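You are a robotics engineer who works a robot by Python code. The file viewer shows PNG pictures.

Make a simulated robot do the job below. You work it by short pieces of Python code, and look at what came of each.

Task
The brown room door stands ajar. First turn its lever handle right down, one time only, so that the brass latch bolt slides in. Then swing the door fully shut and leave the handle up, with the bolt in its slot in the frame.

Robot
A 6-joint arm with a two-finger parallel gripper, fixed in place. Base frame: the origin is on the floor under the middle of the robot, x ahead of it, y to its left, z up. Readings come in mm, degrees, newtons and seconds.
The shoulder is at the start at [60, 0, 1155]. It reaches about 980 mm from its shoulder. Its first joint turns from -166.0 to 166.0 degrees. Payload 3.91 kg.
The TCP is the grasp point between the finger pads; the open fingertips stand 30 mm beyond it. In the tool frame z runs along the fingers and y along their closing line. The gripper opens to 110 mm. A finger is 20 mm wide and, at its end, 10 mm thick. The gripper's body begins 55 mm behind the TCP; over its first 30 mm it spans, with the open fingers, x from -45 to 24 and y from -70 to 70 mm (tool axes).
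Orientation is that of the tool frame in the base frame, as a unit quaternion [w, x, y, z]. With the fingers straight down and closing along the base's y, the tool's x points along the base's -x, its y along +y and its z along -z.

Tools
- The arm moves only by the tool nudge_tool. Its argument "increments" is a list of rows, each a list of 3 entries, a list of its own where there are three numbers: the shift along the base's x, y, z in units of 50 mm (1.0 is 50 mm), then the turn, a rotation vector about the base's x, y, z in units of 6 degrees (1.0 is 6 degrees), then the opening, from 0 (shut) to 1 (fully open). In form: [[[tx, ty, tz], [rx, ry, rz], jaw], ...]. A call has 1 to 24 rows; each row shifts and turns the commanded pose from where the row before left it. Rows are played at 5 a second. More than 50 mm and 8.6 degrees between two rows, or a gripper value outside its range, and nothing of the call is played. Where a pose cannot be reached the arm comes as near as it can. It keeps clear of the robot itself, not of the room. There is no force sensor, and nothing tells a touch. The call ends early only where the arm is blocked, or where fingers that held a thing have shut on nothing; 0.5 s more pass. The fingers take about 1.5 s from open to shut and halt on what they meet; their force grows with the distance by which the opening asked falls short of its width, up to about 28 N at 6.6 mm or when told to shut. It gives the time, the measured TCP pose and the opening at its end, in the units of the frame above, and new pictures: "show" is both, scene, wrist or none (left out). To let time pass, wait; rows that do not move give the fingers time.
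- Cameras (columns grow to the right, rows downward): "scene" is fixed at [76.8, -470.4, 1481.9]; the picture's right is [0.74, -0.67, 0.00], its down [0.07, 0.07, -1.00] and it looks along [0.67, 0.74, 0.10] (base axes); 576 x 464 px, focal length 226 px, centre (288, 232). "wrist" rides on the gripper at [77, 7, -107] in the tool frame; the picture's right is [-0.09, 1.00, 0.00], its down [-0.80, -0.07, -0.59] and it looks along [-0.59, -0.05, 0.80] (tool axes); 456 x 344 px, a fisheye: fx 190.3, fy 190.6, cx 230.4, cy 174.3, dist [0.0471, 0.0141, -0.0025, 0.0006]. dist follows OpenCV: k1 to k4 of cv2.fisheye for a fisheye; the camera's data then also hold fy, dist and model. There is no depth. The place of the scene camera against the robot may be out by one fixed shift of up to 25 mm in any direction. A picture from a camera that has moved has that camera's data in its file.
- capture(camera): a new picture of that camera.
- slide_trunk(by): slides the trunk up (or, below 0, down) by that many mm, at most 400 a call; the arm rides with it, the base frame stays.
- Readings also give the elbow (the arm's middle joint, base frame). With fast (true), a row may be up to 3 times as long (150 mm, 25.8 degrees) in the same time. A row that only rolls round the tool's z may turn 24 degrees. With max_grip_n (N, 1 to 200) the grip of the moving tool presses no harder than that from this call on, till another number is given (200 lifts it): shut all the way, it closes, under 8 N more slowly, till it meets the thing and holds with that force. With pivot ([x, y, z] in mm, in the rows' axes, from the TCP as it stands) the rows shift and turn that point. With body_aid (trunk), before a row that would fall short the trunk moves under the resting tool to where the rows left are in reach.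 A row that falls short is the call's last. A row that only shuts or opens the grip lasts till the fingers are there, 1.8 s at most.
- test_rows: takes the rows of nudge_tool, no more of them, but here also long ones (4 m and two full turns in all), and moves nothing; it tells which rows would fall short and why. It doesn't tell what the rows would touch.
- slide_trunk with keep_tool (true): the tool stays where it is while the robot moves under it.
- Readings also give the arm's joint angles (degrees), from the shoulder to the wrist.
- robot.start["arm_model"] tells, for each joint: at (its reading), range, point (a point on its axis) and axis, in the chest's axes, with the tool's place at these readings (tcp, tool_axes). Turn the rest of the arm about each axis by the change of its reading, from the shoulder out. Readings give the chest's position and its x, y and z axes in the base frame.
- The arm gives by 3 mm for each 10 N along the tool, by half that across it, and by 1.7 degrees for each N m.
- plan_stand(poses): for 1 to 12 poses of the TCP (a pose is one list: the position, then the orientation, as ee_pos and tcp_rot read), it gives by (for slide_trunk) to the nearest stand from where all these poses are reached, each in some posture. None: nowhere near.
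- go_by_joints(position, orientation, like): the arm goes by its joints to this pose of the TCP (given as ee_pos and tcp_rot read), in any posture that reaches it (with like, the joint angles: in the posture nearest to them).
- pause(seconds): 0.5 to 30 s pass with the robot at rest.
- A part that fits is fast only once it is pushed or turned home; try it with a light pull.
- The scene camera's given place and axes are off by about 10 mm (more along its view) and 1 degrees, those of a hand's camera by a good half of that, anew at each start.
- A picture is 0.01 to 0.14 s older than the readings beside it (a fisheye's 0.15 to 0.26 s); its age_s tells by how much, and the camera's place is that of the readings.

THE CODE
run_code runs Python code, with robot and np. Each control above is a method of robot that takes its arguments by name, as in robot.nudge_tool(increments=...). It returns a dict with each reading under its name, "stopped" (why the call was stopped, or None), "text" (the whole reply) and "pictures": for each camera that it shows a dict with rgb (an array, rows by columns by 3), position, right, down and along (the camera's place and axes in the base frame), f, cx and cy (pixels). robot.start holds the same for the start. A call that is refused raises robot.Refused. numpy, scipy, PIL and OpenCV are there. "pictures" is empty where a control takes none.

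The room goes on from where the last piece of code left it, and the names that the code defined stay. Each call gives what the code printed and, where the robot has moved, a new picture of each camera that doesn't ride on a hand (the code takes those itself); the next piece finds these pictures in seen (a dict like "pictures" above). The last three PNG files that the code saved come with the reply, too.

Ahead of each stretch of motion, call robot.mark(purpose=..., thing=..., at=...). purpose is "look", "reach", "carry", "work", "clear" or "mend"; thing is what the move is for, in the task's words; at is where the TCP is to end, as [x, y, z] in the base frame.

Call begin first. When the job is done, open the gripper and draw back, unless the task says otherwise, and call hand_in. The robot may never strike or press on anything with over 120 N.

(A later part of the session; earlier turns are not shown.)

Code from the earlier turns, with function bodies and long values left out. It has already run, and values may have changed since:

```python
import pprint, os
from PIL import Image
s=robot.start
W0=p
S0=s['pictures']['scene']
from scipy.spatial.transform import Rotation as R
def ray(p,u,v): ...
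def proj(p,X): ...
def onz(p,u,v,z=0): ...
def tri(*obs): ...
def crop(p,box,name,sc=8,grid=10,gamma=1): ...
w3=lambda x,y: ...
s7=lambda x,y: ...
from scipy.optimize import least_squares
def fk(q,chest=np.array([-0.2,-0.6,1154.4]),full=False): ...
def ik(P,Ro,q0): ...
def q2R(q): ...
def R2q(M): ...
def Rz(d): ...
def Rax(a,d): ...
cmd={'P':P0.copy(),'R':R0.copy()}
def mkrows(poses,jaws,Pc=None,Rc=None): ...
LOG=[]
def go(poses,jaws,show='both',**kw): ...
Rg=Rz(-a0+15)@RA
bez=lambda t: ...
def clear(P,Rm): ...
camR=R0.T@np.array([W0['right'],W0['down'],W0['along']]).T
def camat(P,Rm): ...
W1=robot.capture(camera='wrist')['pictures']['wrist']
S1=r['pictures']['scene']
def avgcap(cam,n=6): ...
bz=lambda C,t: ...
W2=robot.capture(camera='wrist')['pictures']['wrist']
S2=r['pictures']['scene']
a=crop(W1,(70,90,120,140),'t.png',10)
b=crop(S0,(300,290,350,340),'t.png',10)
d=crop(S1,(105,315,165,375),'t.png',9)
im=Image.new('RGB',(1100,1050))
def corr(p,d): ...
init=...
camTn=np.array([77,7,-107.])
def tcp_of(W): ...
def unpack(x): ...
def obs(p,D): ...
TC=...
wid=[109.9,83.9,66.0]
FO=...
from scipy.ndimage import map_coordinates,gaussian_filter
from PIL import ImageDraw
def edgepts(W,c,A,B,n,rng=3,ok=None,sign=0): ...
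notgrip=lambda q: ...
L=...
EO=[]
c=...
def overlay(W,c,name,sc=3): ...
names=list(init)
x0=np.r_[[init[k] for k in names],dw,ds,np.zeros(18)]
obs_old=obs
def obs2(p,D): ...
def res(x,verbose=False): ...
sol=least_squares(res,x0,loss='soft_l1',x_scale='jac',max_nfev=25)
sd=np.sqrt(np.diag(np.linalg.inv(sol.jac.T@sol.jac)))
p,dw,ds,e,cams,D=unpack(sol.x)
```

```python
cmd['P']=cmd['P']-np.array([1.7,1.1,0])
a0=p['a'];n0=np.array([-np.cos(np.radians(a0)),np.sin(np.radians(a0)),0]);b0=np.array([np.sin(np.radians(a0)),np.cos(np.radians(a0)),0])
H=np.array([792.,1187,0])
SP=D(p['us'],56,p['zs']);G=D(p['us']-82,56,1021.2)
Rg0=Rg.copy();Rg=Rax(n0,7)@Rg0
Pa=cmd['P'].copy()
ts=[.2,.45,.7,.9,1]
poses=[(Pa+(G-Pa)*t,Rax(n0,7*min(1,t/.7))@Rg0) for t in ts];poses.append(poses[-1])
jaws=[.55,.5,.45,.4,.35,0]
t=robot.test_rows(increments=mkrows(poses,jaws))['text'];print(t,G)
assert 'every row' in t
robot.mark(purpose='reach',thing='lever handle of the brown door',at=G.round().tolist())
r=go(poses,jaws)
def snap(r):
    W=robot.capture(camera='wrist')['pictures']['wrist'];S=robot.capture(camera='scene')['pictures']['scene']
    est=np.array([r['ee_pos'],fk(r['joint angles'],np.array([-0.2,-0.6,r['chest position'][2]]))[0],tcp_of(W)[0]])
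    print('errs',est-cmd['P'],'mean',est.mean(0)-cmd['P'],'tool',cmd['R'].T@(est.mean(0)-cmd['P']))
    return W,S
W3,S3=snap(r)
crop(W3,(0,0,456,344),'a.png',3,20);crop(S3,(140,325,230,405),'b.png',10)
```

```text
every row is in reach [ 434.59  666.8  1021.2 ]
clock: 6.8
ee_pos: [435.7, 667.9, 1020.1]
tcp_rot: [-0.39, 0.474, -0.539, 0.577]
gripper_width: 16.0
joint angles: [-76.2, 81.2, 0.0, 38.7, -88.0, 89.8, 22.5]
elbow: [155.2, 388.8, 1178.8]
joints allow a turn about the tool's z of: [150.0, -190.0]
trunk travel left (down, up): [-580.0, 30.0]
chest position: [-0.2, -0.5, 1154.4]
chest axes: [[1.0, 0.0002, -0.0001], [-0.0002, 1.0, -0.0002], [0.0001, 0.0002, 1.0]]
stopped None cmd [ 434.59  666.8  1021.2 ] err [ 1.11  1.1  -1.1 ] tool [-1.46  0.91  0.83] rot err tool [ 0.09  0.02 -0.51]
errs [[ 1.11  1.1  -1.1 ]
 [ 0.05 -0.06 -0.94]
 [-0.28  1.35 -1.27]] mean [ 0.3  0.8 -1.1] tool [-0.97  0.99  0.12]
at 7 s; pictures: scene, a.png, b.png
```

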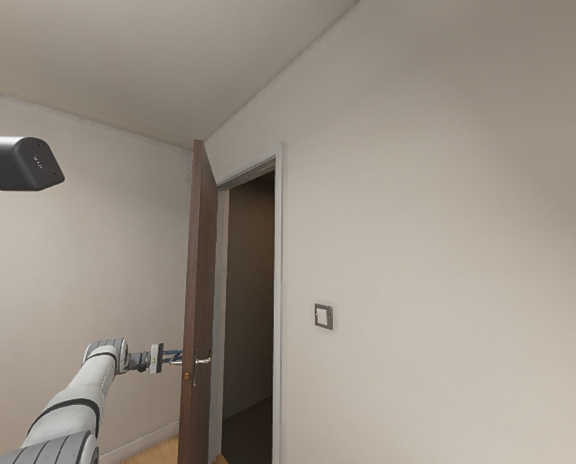

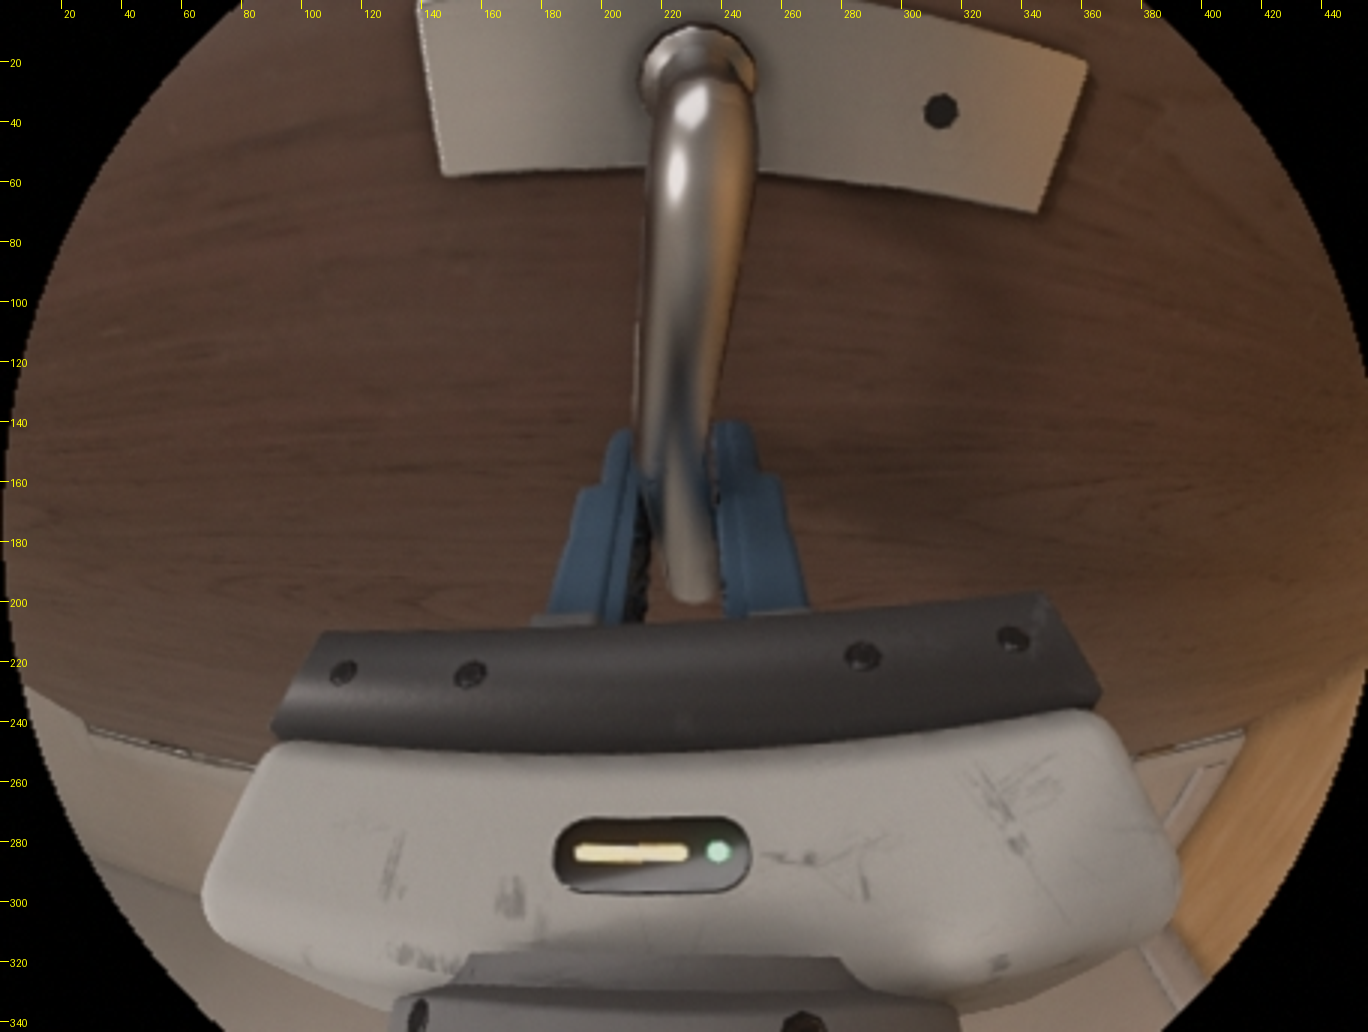

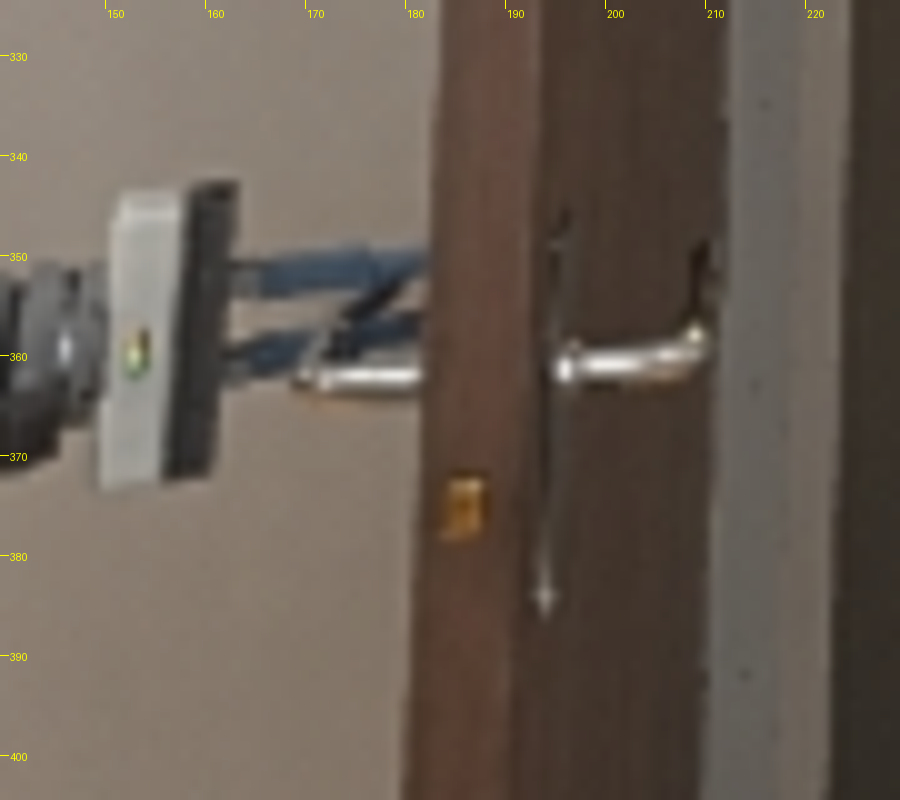

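```python
c3=corr(W3,dw)
for nm,X,q in [('pth',D(p['us']-p['pw'],p['pt'],p['pz1']),(147.3,58.3)),('pbh',D(p['us']-p['pw'],p['pt'],p['pz0']),(345.3,70.5)),('pbf',D(p['us']+p['pw'],p['pt'],p['pz0']),(362,20.3)),('key',D(p['us'],p['pt'],p['kz']),(313,36.6))]:
    d=proj(c3,X)-q;print(nm,d);assert np.abs(d).max()<5
def pose(th,sw=0,dr=0,dH=np.zeros(3)):
    Rt=Rax(n0,th);P=SP+Rt@(G-SP)+dr*b0;h=H+dH
    return h+Rz(sw)@(P-h),Rz(sw)@Rt@Rg
def lever_angle(r,W,sw=0):
    P=np.mean([r['ee_pos'],fk(r['joint angles'],np.array([-0.2,-0.6,r['chest position'][2]]))[0],tcp_of(W)[0]],0)
    d=H+Rz(-sw)@(P-H)-SP;g=G-SP
    return np.degrees(np.arctan2(-d[2],d@b0)-np.arctan2(-g[2],g@b0)),np.hypot(d[2],d@b0),d@n0
poses=[pose(t) for t in (3,7,12,17,22,26.5,30)]
robot.mark(purpose='work',thing='lever handle, turned right down',at=pose(42)[0].round().tolist())
r=go(poses,0);W4,S4=snap(r);print(lever_angle(r,W4))
crop(W4,(0,0,456,344),'a.png',3,20);crop(S4,(140,325,230,405),'b.png',10)
```

```text
pth [0.18 1.36]
pbh [-2.52  1.91]
pbf [-1.89  2.58]
key [-1.74  1.92]
clock: 8.4
ee_pos: [431.6, 659.1, 979.1]
tcp_rot: [-0.207, 0.617, -0.444, 0.616]
gripper_width: 15.9
joint angles: [-76.1, 83.0, 0.0, 37.1, -80.5, 88.4, -5.4]
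elbow: [157.8, 391.6, 1167.0]
joints allow a turn about the tool's z of: [170.0, -160.0]
trunk travel left (down, up): [-580.0, 30.0]
chest position: [-0.3, -0.6, 1154.4]
chest axes: [[1.0, 0.0002, 0.0], [-0.0002, 1.0, 0.0], [0.0, 0.0, 1.0]]
stopped None cmd [429.65 658.12 979.93] err [ 1.95  0.98 -0.83] tool [-1.57 -0.43  1.68] rot err tool [ 0.24 -0.17  0.3 ]
errs [[ 1.95  0.98 -0.83]
 [ 1.3  -0.16  0.97]
 [ 1.8   0.96  1.25]] mean [1.68 0.59 0.46] tool [-0.47 -1.18  1.34]
(np.float64(29.275012676478863), np.float64(82.99400589415832), np.float64(-1.1698303191623312))
at 8 s; pictures: scene, a.png, b.png
```

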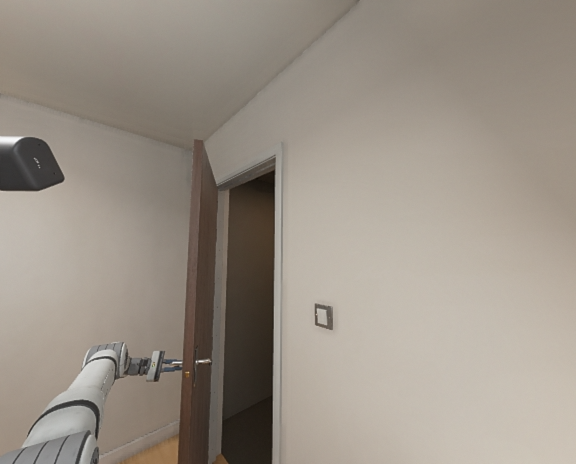

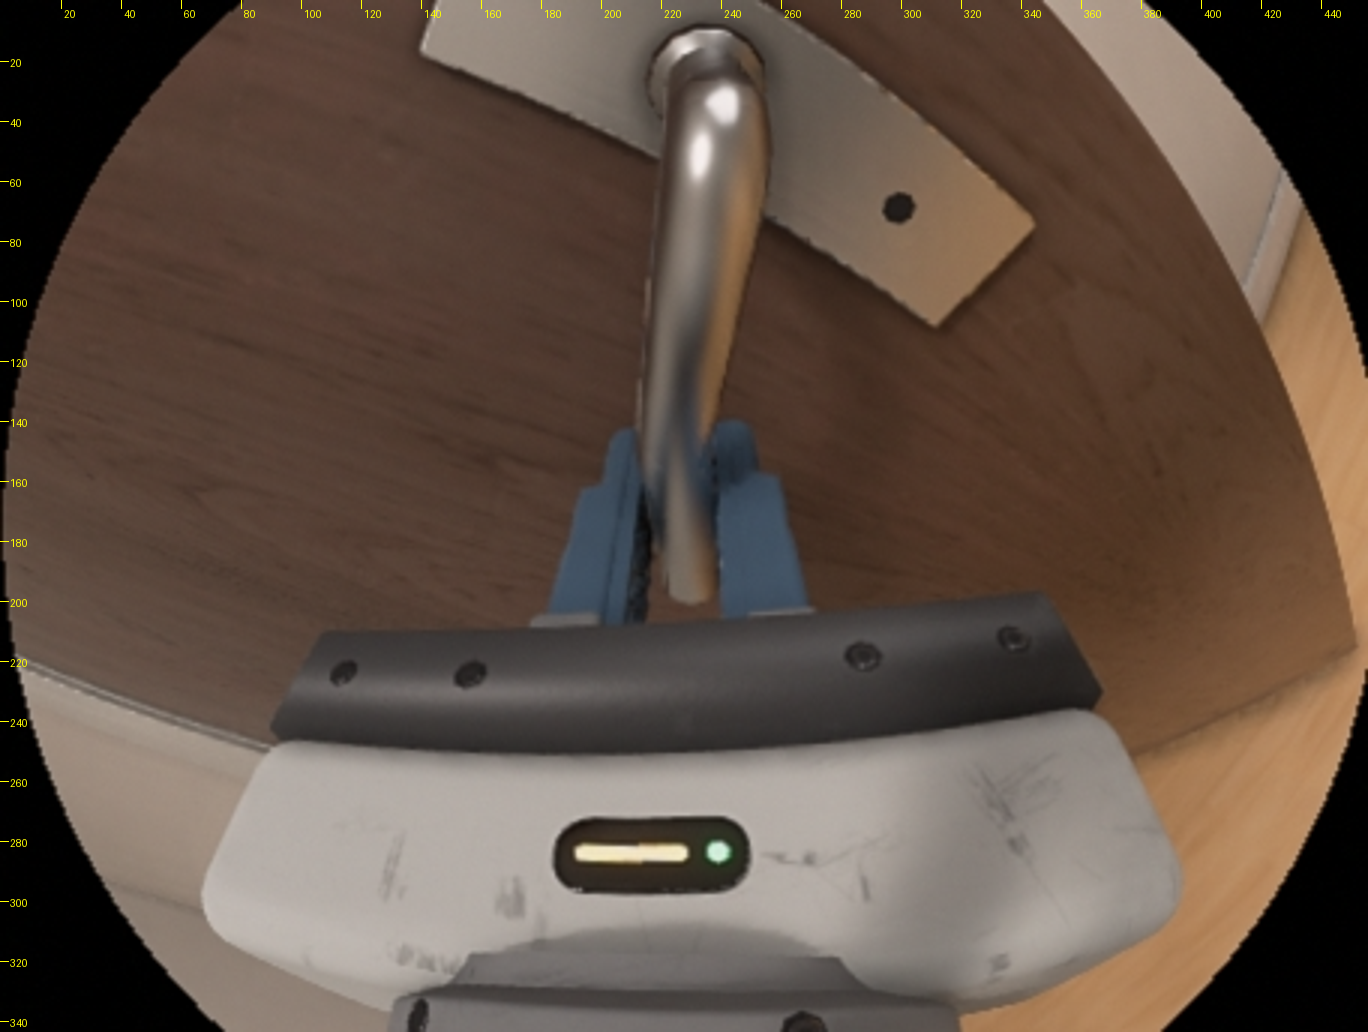

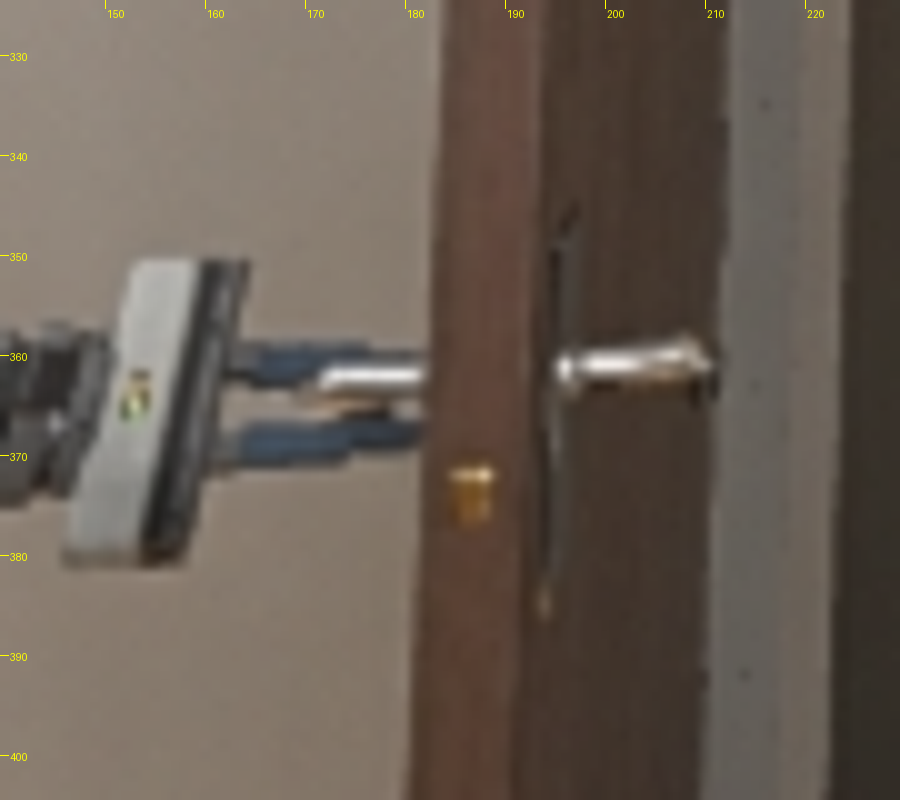

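```python
TH=30;hist=[]
for th in (35.5,40.5,45.5):
    r=go([pose((TH+th)/2),pose(th)],0,show='none');TH=th
    W5,S5=snap(r);la=lever_angle(r,W5);print('LEVER',th,la);hist.append((th,W5,S5))
    if th-la[0]>2.0 or r['gripper_width']>17.5 or r['stopped']:break
crop(W5,(0,0,456,344),'a.png',3,20);crop(S5,(140,325,230,405),'b.png',10)
```

```text
clock: 9.4
ee_pos: [428.9, 654.4, 974.0]
tcp_rot: [-0.169, 0.639, -0.423, 0.62]
gripper_width: 15.9
joint angles: [-76.1, 83.1, 0.0, 37.5, -79.2, 88.7, -10.4]
elbow: [156.0, 391.0, 1164.4]
joints allow a turn about the tool's z of: [180.0, -160.0]
trunk travel left (down, up): [-580.0, 30.0]
chest position: [-0.1, -0.3, 1154.4]
chest axes: [[1.0, 0.0002, -0.0002], [-0.0002, 1.0, -0.0004], [0.0002, 0.0004, 1.0]]
stopped None cmd [427.63 654.56 973.21] err [ 1.27 -0.16  0.79] tool [ 0.48 -0.91  1.1 ] rot err tool [0.16 0.01 0.23]
errs [[ 1.27 -0.16  0.79]
 [ 1.39 -1.13  0.75]
 [ 1.22  0.27 -1.05]] mean [ 1.3  -0.34  0.16] tool [ 0.2  -0.35  1.29]
LEVER 35.5 (np.float64(35.27178462336084), np.float64(82.2198911672698), np.float64(-1.2938888370827921))
clock: 10.0
ee_pos: [426.4, 650.9, 968.6]
tcp_rot: [-0.137, 0.658, -0.404, 0.621]
gripper_width: 15.9
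joint angles: [-76.1, 83.3, 0.0, 37.5, -77.8, 88.9, -14.9]
elbow: [157.3, 389.5, 1164.1]
joints allow a turn about the tool's z of: [180.0, -150.0]
trunk travel left (down, up): [-580.0, 30.0]
chest position: [-0.3, -0.6, 1154.4]
chest axes: [[1.0, 0.0002, 0.0], [-0.0002, 1.0, 0.0], [0.0, 0.0, 1.0]]
stopped None cmd [425.52 650.85 967.46] err [0.88 0.05 1.14] tool [ 0.69 -1.12  0.58] rot err tool [ 0.16 -0.08  0.45]
errs [[ 0.88  0.05  1.14]
 [ 1.65 -0.84  0.11]
 [ 1.42 -0.38  0.2 ]] mean [ 1.32 -0.39  0.48] tool [ 0.49 -0.56  1.25]
LEVER 40.5 (np.float64(40.100467667008324), np.float64(81.96366863767255), np.float64(-1.3386073664699034))
clock: 10.7
ee_pos: [426.0, 650.4, 965.8]
tcp_rot: [-0.112, 0.671, -0.386, 0.623]
gripper_width: 16.6
joint angles: [-76.2, 83.2, 0.0, 37.5, -77.2, 89.2, -18.6]
elbow: [157.3, 389.5, 1164.1]
joints allow a turn about the tool's z of: [190.0, -150.0]
trunk travel left (down, up): [-580.0, 30.0]
chest position: [0.1, -0.1, 1154.5]
chest axes: [[1.0, 0.0002, -0.0003], [-0.0002, 1.0, -0.0005], [0.0003, 0.0005, 1.0]]
stopped None cmd [423.17 646.72 962.11] err [2.83 3.68 3.69] tool [ 0.29 -5.89  0.59] rot err tool [0.75 0.04 1.5 ]
errs [[2.83 3.68 3.69]
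 [2.03 2.42 5.57]
 [2.84 4.1  3.65]] mean [2.57 3.4  4.3 ] tool [ 0.96 -5.97  0.31]
LEVER 45.5 (np.float64(41.29989396652851), np.float64(82.28334889107047), np.float64(-0.5500449468292359))
at 11 s; pictures: scene, a.png, b.png
```

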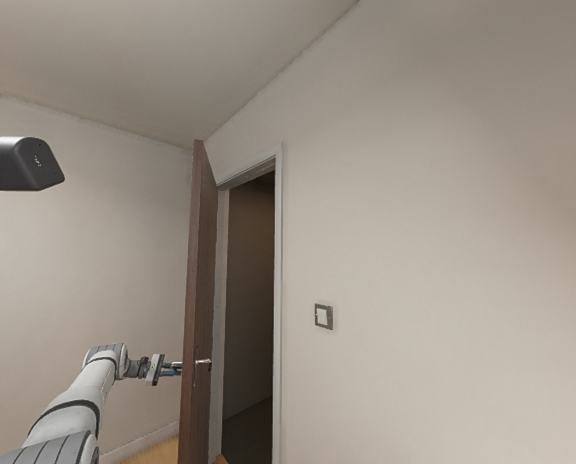

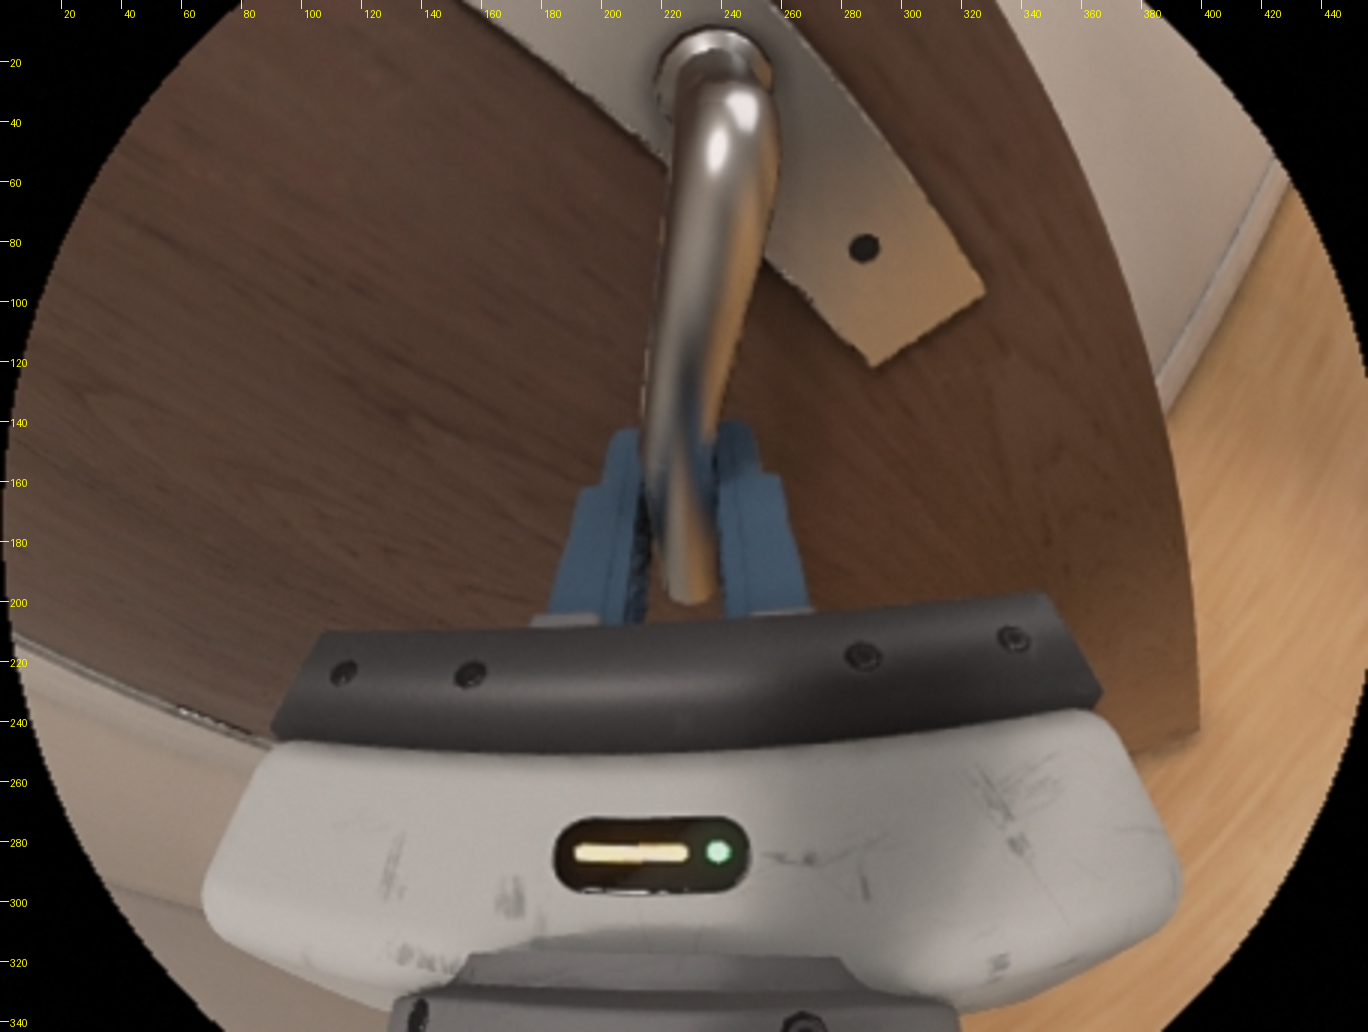

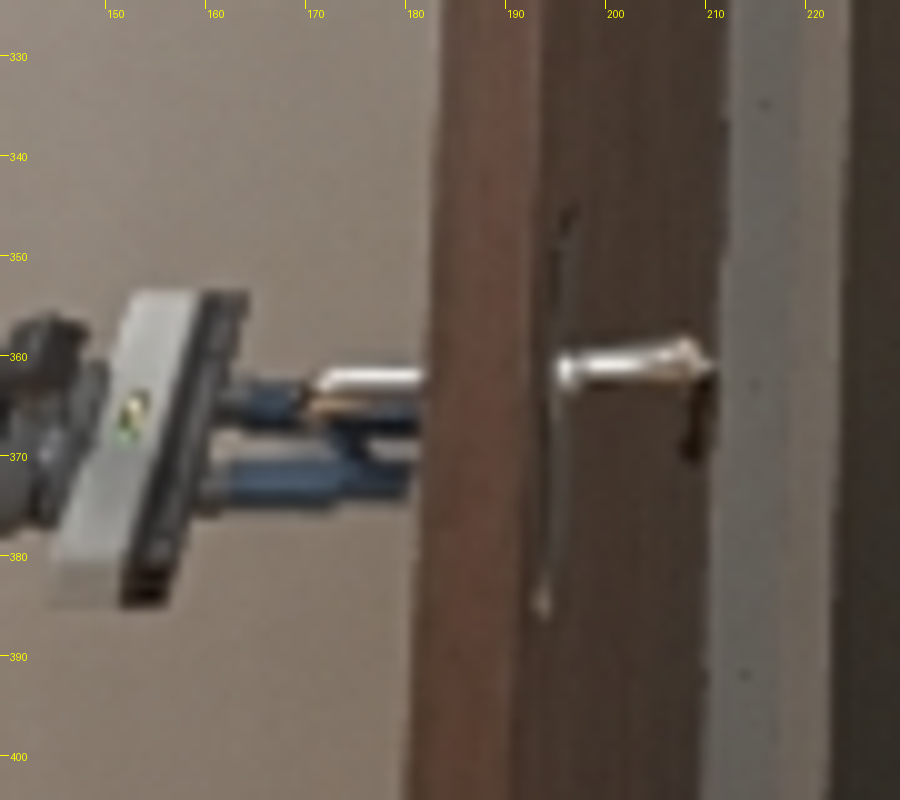

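```python
TH=43
sws=[.5,1.5,3,4.8,6.6,8.4,10.2,12,13.8,15.6,17.4,19,20]
poses=[pose(max(TH,45.5-1.0*(i+1)),a) for i,a in enumerate(sws)]
t=robot.test_rows(increments=mkrows(poses+[pose(TH,a) for a in (23,26,29,31)],0))['text'];print(t);assert 'every row' in t
robot.mark(purpose='work',thing='brown door, swung shut with the handle held down',at=pose(TH,29.6)[0].round().tolist())
r=go(poses,0,show='none');W6,S6=snap(r);print('LEVER',lever_angle(r,W6,20))
crop(W6,(0,0,456,344),'a.png',3,20);crop(S6,(180,120,340,420),'b.png',4)
```

```text
every row is in reach
clock: 13.8
ee_pos: [631.5, 555.9, 965.4]
tcp_rot: [-0.231, 0.724, -0.273, 0.591]
gripper_width: 15.4
joint angles: [-56.2, 70.2, 0.0, 67.4, -109.0, 58.7, 1.5]
elbow: [274.9, 322.6, 1252.0]
joints allow a turn about the tool's z of: [170.0, -170.0]
trunk travel left (down, up): [-580.0, 30.0]
chest position: [-0.4, -0.5, 1154.4]
chest axes: [[1.0, 0.0001, 0.0001], [-0.0001, 1.0, -0.0002], [-0.0001, 0.0002, 1.0]]
stopped None cmd [630.6  555.56 964.74] err [0.9  0.34 0.66] tool [ 0.4  -0.8   0.75] rot err tool [ 0.51 -0.11  0.92]
errs [[0.9  0.34 0.66]
 [0.91 0.12 1.91]
 [2.03 1.62 0.73]] mean [1.28 0.69 1.1 ] tool [ 0.56 -1.4   1.04]
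LEVER (np.float64(42.00749854197023), np.float64(81.97753627266542), np.float64(-1.1448911050009538))
at 14 s; pictures: scene, a.png, b.png
```

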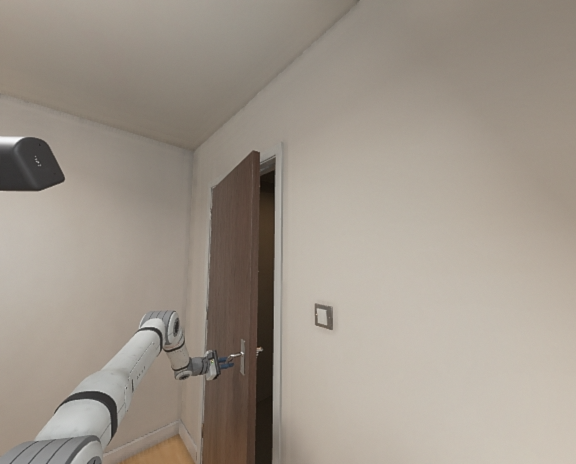

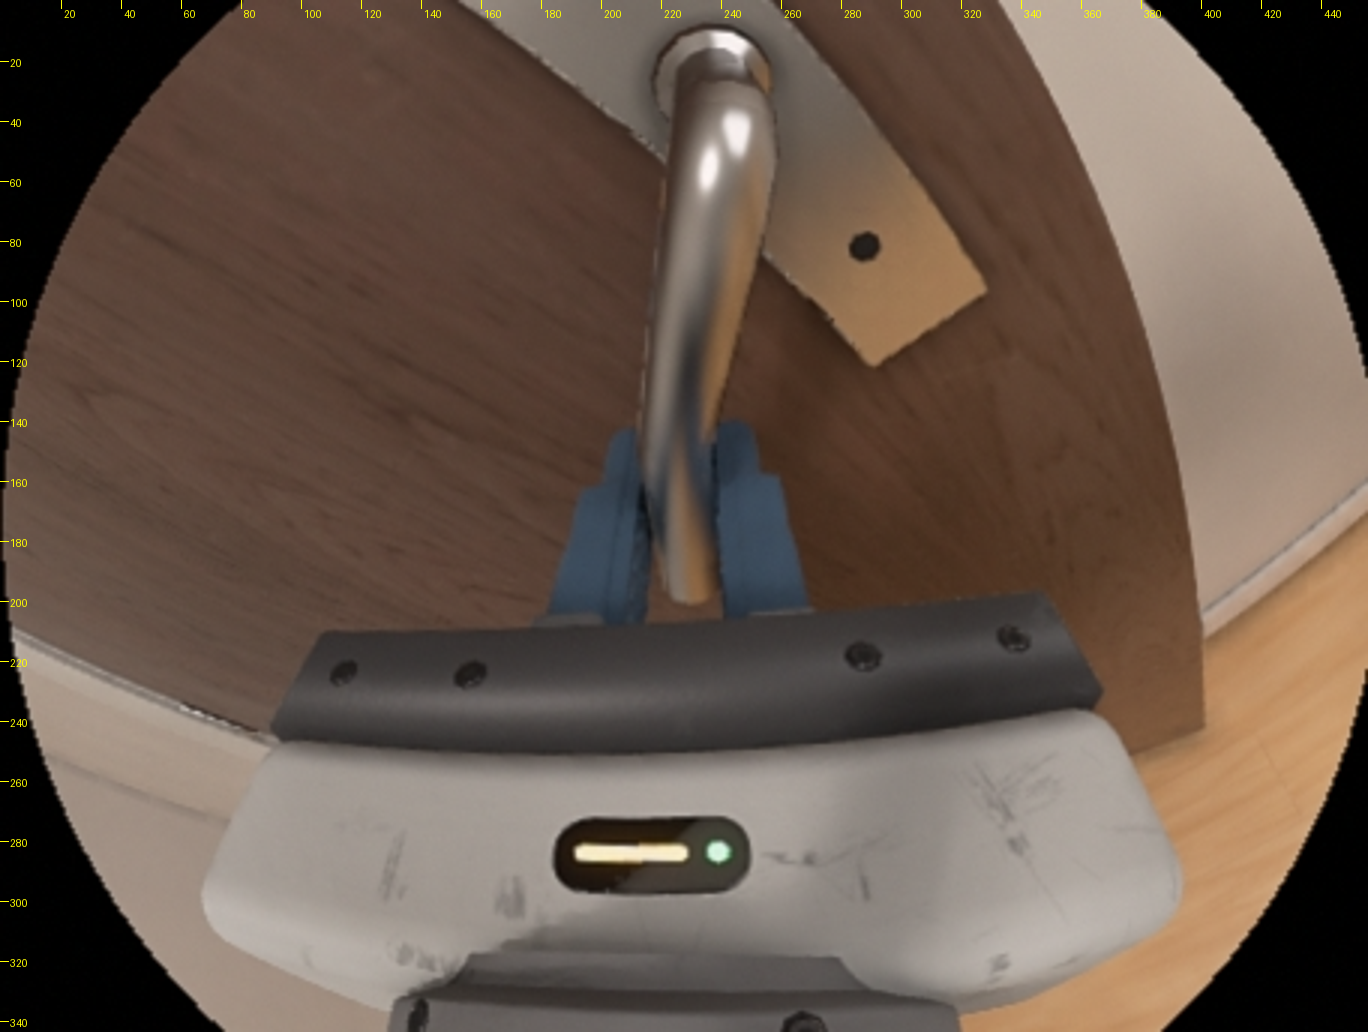

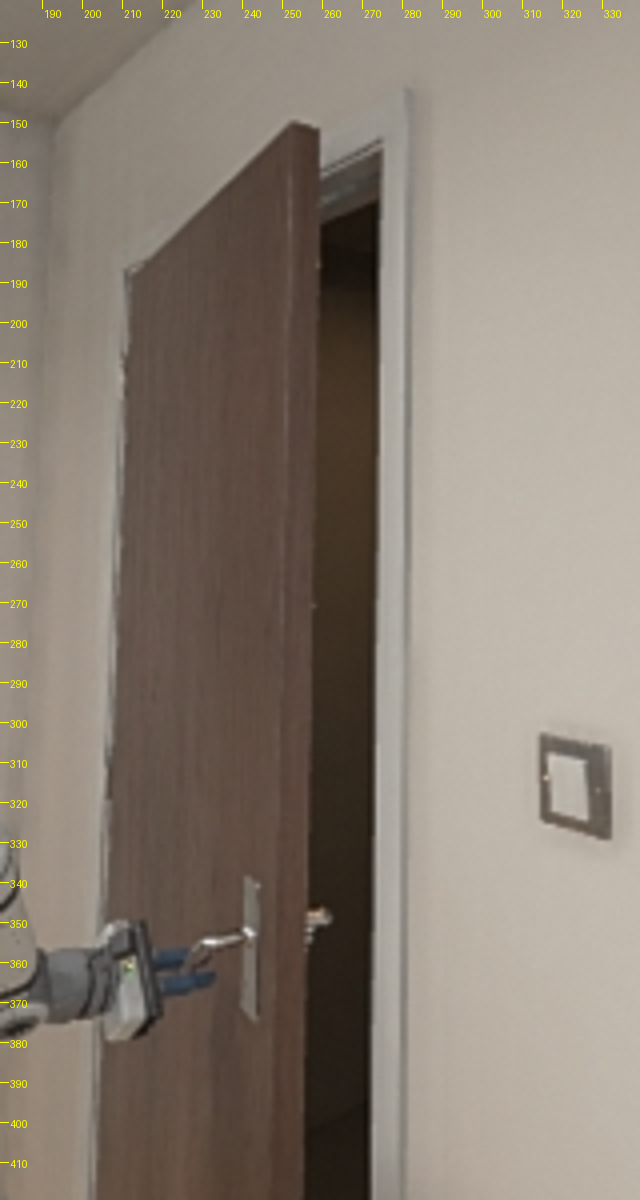

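```python
TH=43.4
sws=[20.8,22.3,23.9,25.4,26.7,27.7,28.4,28.9,29.3]
r=go([pose(TH,a) for a in sws],0,show='none');SW=sws[-1];W7,S7=snap(r);print('LEVER',lever_angle(r,W7,SW))
crop(W7,(0,0,456,344),'a.png',3,20);crop(S7,(190,130,320,400),'b.png',4)
```

```text
clock: 15.9
ee_pos: [736.0, 538.1, 966.4]
tcp_rot: [-0.275, 0.744, -0.213, 0.571]
gripper_width: 15.5
joint angles: [-46.5, 74.1, 0.0, 58.1, -123.3, 44.3, 2.6]
elbow: [332.6, 287.3, 1226.8]
joints allow a turn about the tool's z of: [170.0, -170.0]
trunk travel left (down, up): [-580.0, 30.0]
chest position: [-0.1, -0.5, 1154.4]
chest axes: [[1.0, 0.0001, -0.0002], [-0.0001, 1.0, -0.0002], [0.0002, 0.0002, 1.0]]
stopped None cmd [734.77 537.39 964.31] err [1.23 0.71 2.09] tool [ 1.44 -1.88  0.89] rot err tool [ 0.38 -0.01  1.04]
errs [[ 1.23  0.71  2.09]
 [ 0.98  0.43  2.71]
 [ 2.75  1.8  -0.23]] mean [1.65 0.98 1.52] tool [ 0.96 -1.73  1.45]
LEVER (np.float64(42.143951960122244), np.float64(81.75948123166476), np.float64(-1.6484799739279807))
at 16 s; pictures: scene, a.png, b.png
```

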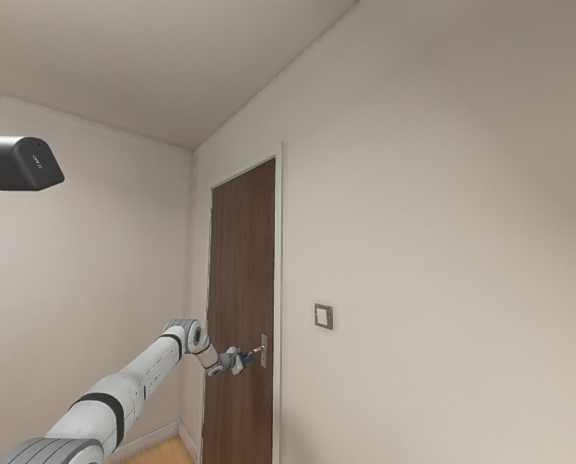

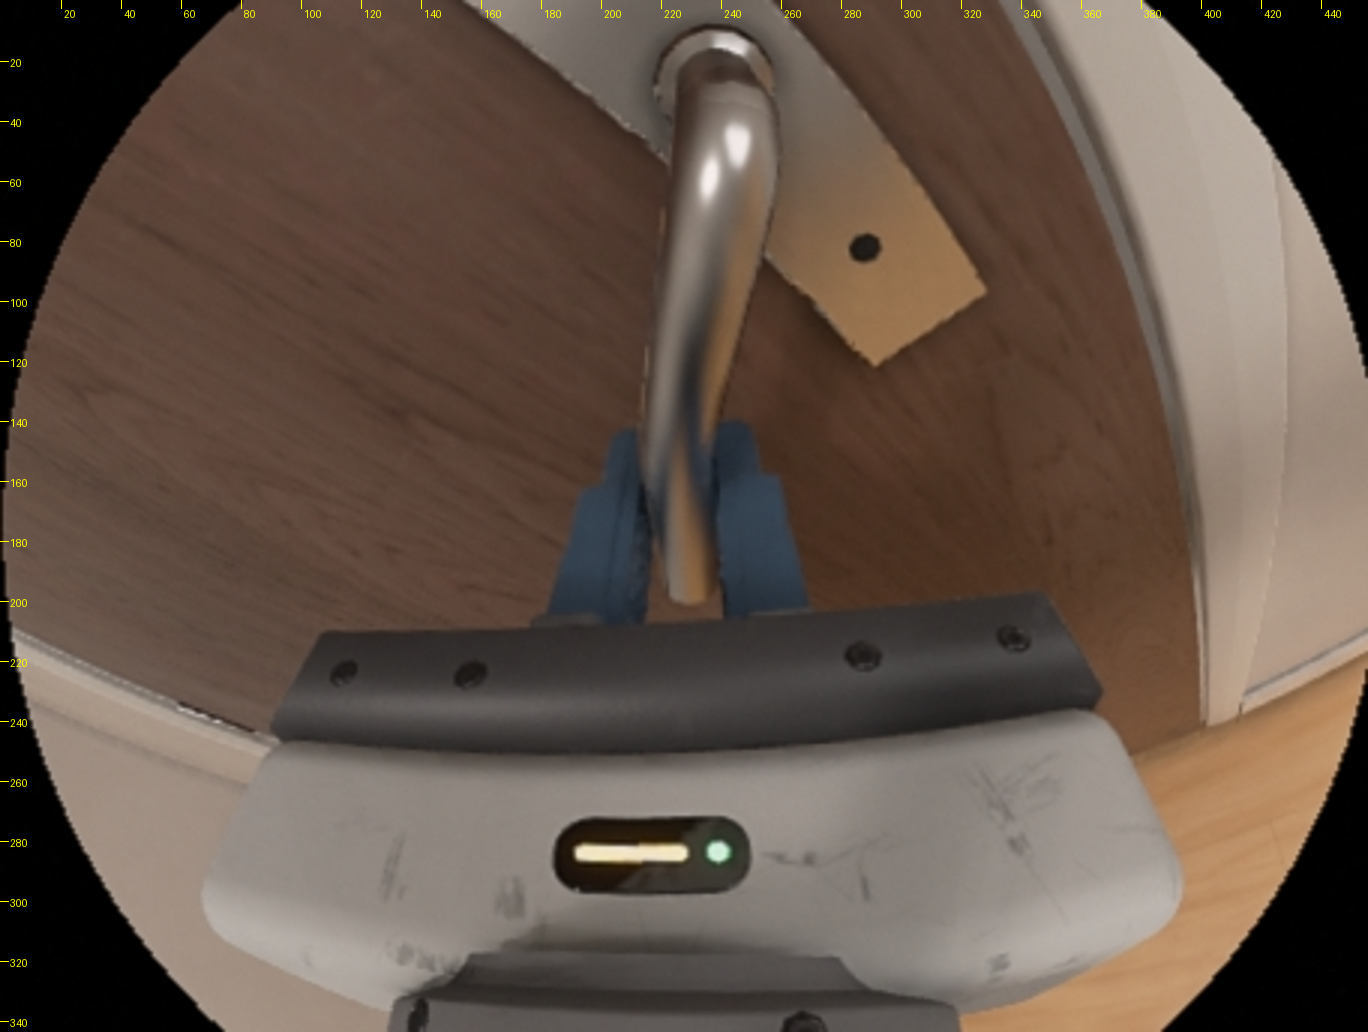

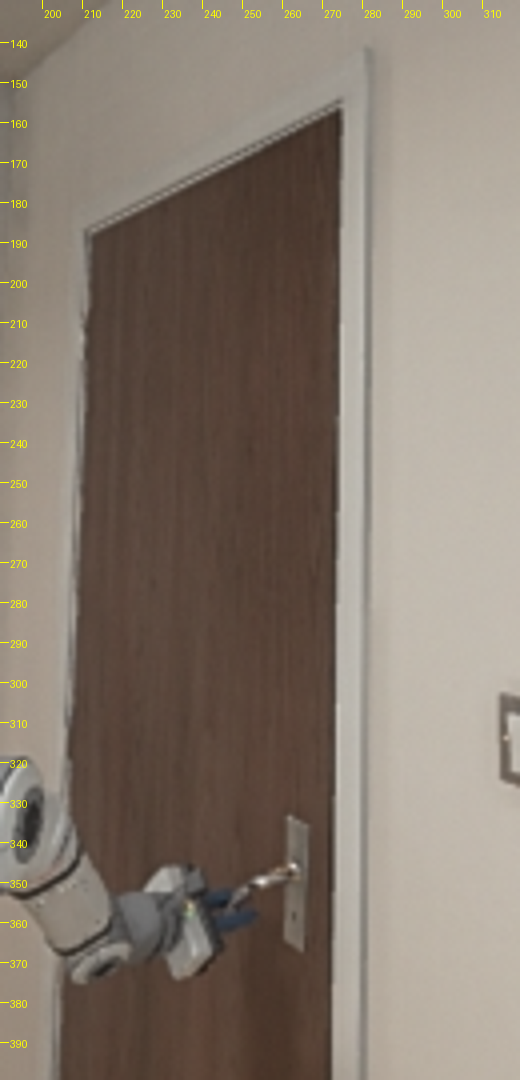

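```python
hist2=[(SW,W7)]
for sw in (29.9,30.4):
    r=go([pose(TH,(SW+sw)/2),pose(TH,sw)],0,show='none');SW=sw
    W8,S8=snap(r);la=lever_angle(r,W8,SW);print('LEVER',sw,la);hist2.append((sw,W8))
    if la[2]>2.0 or r['stopped']:break
im=Image.new('RGB',(480*len(hist2),880))
for i,(sw,W) in enumerate(hist2):
    im.paste(crop(W,(320,0,440,110),'t.png',4),(480*i,0));im.paste(crop(W,(190,100,310,210),'t.png',4),(480*i,440))
os.remove('t.png');im.save('b.png')
crop(W8,(0,0,456,344),'a.png',3,20)
```

```text
clock: 16.6
ee_pos: [743.0, 537.7, 967.4]
tcp_rot: [-0.278, 0.745, -0.21, 0.568]
gripper_width: 15.5
joint angles: [-45.9, 74.7, 0.0, 56.8, -123.8, 43.1, 2.2]
elbow: [335.4, 281.6, 1222.9]
joints allow a turn about the tool's z of: [170.0, -170.0]
trunk travel left (down, up): [-580.0, 30.0]
chest position: [-0.2, -0.7, 1154.4]
chest axes: [[1.0, 0.0001, -0.0001], [-0.0001, 1.0, 0.0001], [0.0001, -0.0001, 1.0]]
stopped None cmd [741.57 536.83 964.31] err [1.43 0.87 3.09] tool [ 2.14 -2.63  0.9 ] rot err tool [ 0.29 -0.11  1.17]
errs [[1.43 0.87 3.09]
 [1.37 0.23 1.74]
 [1.49 1.17 1.11]] mean [1.43 0.76 1.98] tool [ 1.38 -1.84  1.11]
LEVER 29.9 (np.float64(42.00865390787953), np.float64(81.28184593314081), np.float64(-1.430815918122509))
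clock: 17.3
ee_pos: [746.8, 537.7, 966.0]
tcp_rot: [-0.278, 0.746, -0.206, 0.569]
gripper_width: 15.6
joint angles: [-45.6, 75.1, 0.0, 56.0, -123.8, 42.6, 1.8]
elbow: [338.5, 284.2, 1219.4]
joints allow a turn about the tool's z of: [170.0, -170.0]
trunk travel left (down, up): [-580.0, 30.0]
chest position: [-0.6, -0.5, 1154.9]
chest axes: [[1.0, 0.0001, 0.0008], [-0.0001, 1.0, 0.0002], [-0.0008, -0.0002, 1.0]]
stopped None cmd [747.25 536.42 964.31] err [-0.45  1.28  1.69] tool [ 0.35 -2.07 -0.54] rot err tool [0.17 0.11 0.87]
errs [[-0.45  1.28  1.69]
 [-0.4  -0.25  1.38]
 [-1.29  0.39  0.9 ]] mean [-0.71  0.47  1.32] tool [ 0.5  -1.22 -0.87]
LEVER 30.4 (np.float64(42.480720253586284), np.float64(81.50779596295486), np.float64(0.7054831047897456))
at 17 s; pictures: scene, b.png, a.png
```

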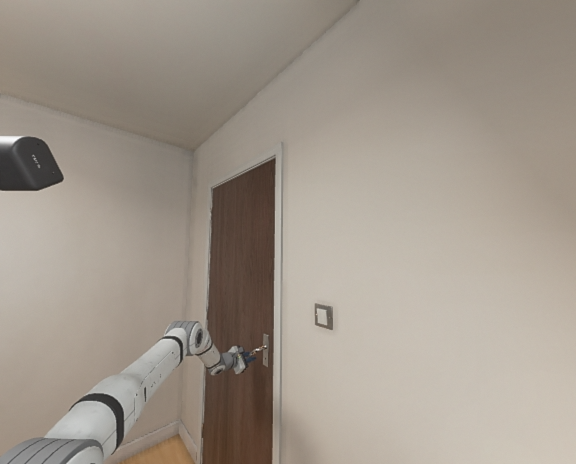

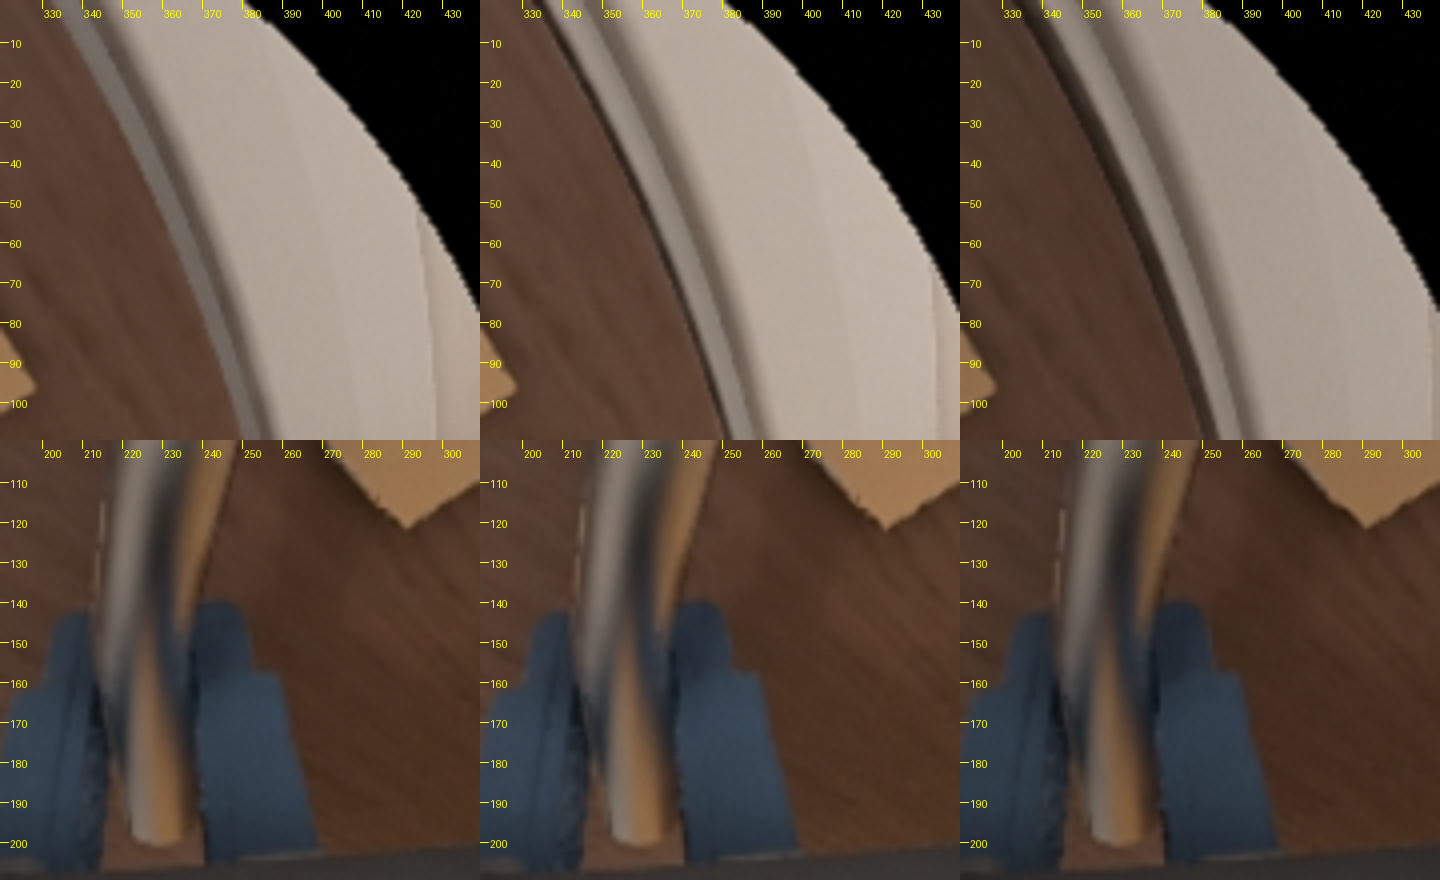

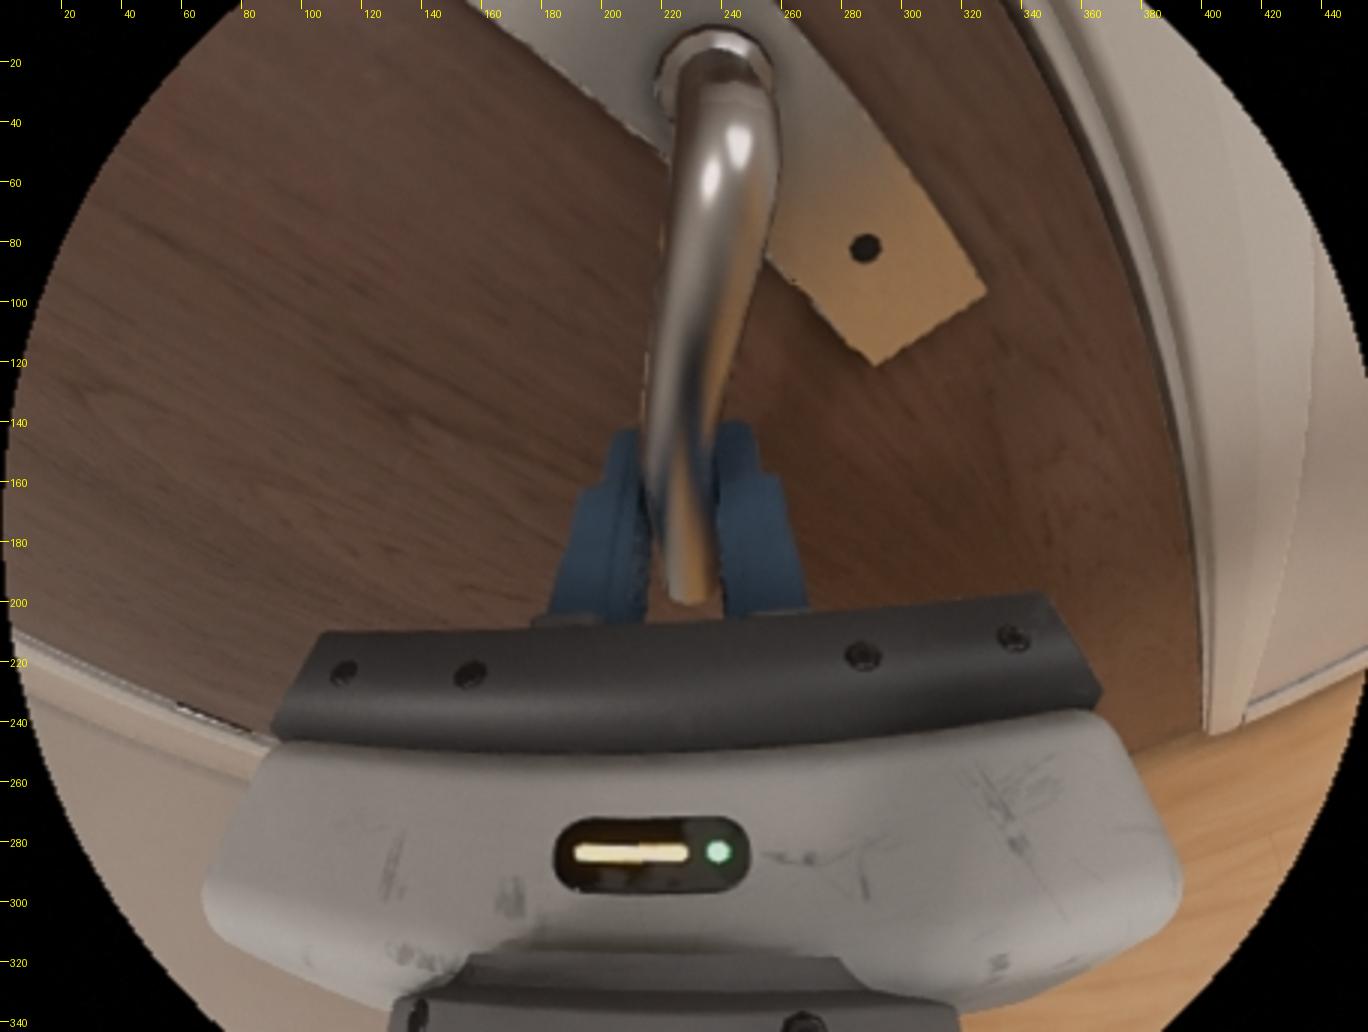

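```python
sw=30.78
r=go([pose(TH,(SW+sw)/2),pose(TH,sw)],0,show='none');SW=sw
W9,S9=snap(r);la=lever_angle(r,W9,SW);print('LEVER',sw,la);hist2.append((sw,W9))
def cmpimg(hs,name):
    im=Image.new('RGB',(480*len(hs),880))
    for i,W in enumerate(hs):
        im.paste(crop(W,(320,0,440,110),'t.png',4),(480*i,0));im.paste(crop(W,(190,100,310,210),'t.png',4),(480*i,440))
    os.remove('t.png');im.save(name)
cmpimg([h[1] for h in hist2[-3:]],'b.png')
for sw,W in hist2: print(sw,W['rgb'][20,340:372].mean(1).round().astype(int))
```

```text
clock: 17.9
ee_pos: [746.9, 537.7, 965.9]
tcp_rot: [-0.283, 0.745, -0.204, 0.569]
gripper_width: 15.5
joint angles: [-45.5, 75.3, 0.0, 55.9, -124.9, 42.4, 2.8]
elbow: [336.9, 280.7, 1219.9]
joints allow a turn about the tool's z of: [170.0, -170.0]
trunk travel left (down, up): [-580.0, 30.0]
chest position: [-2.6, 0.5, 1154.4]
chest axes: [[1.0, 0.0001, 0.0019], [-0.0001, 1.0, 0.0006], [-0.0019, -0.0006, 1.0]]
stopped None cmd [751.56 536.13 964.31] err [-4.66  1.57  1.59] tool [-1.05 -2.29 -4.51] rot err tool [0.48 0.24 1.12]
errs [[-4.66  1.57  1.59]
 [-4.18  1.19 -0.21]
 [-4.93  1.02  1.58]] mean [-4.59  1.26  0.99] tool [-1.29 -1.67 -4.38]
LEVER 30.78 (np.float64(42.26214845280852), np.float64(82.384352489296), np.float64(4.56394992613132))
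29.3 [ 70  71  71  76  94 104 106 106 107 107 101  81  79  79  84  99 113 127
 138 147 155 160 162 162 160 161 161 161 163 163 163 163]
29.9 [ 72  73  74  77  72  43  46  85 119 136 142 140 137 132 128 120  98  94
  96  99 104 118 130 139 148 155 161 167 166 167 168 168]
30.4 [ 61  59  59  62  49  30  32  40  49  58  85 113 130 137 135 133 128 122
 117  97  86  86  88  90 100 111 120 128 136 141 149 151]
30.78 [ 66  67  67  69  69  35  33  41  49  57  81 123 142 151 150 146 141 134
 128 113  95  96  97  99 106 120 131 139 147 153 163 166]
at 18 s; pictures: scene, b.png
```

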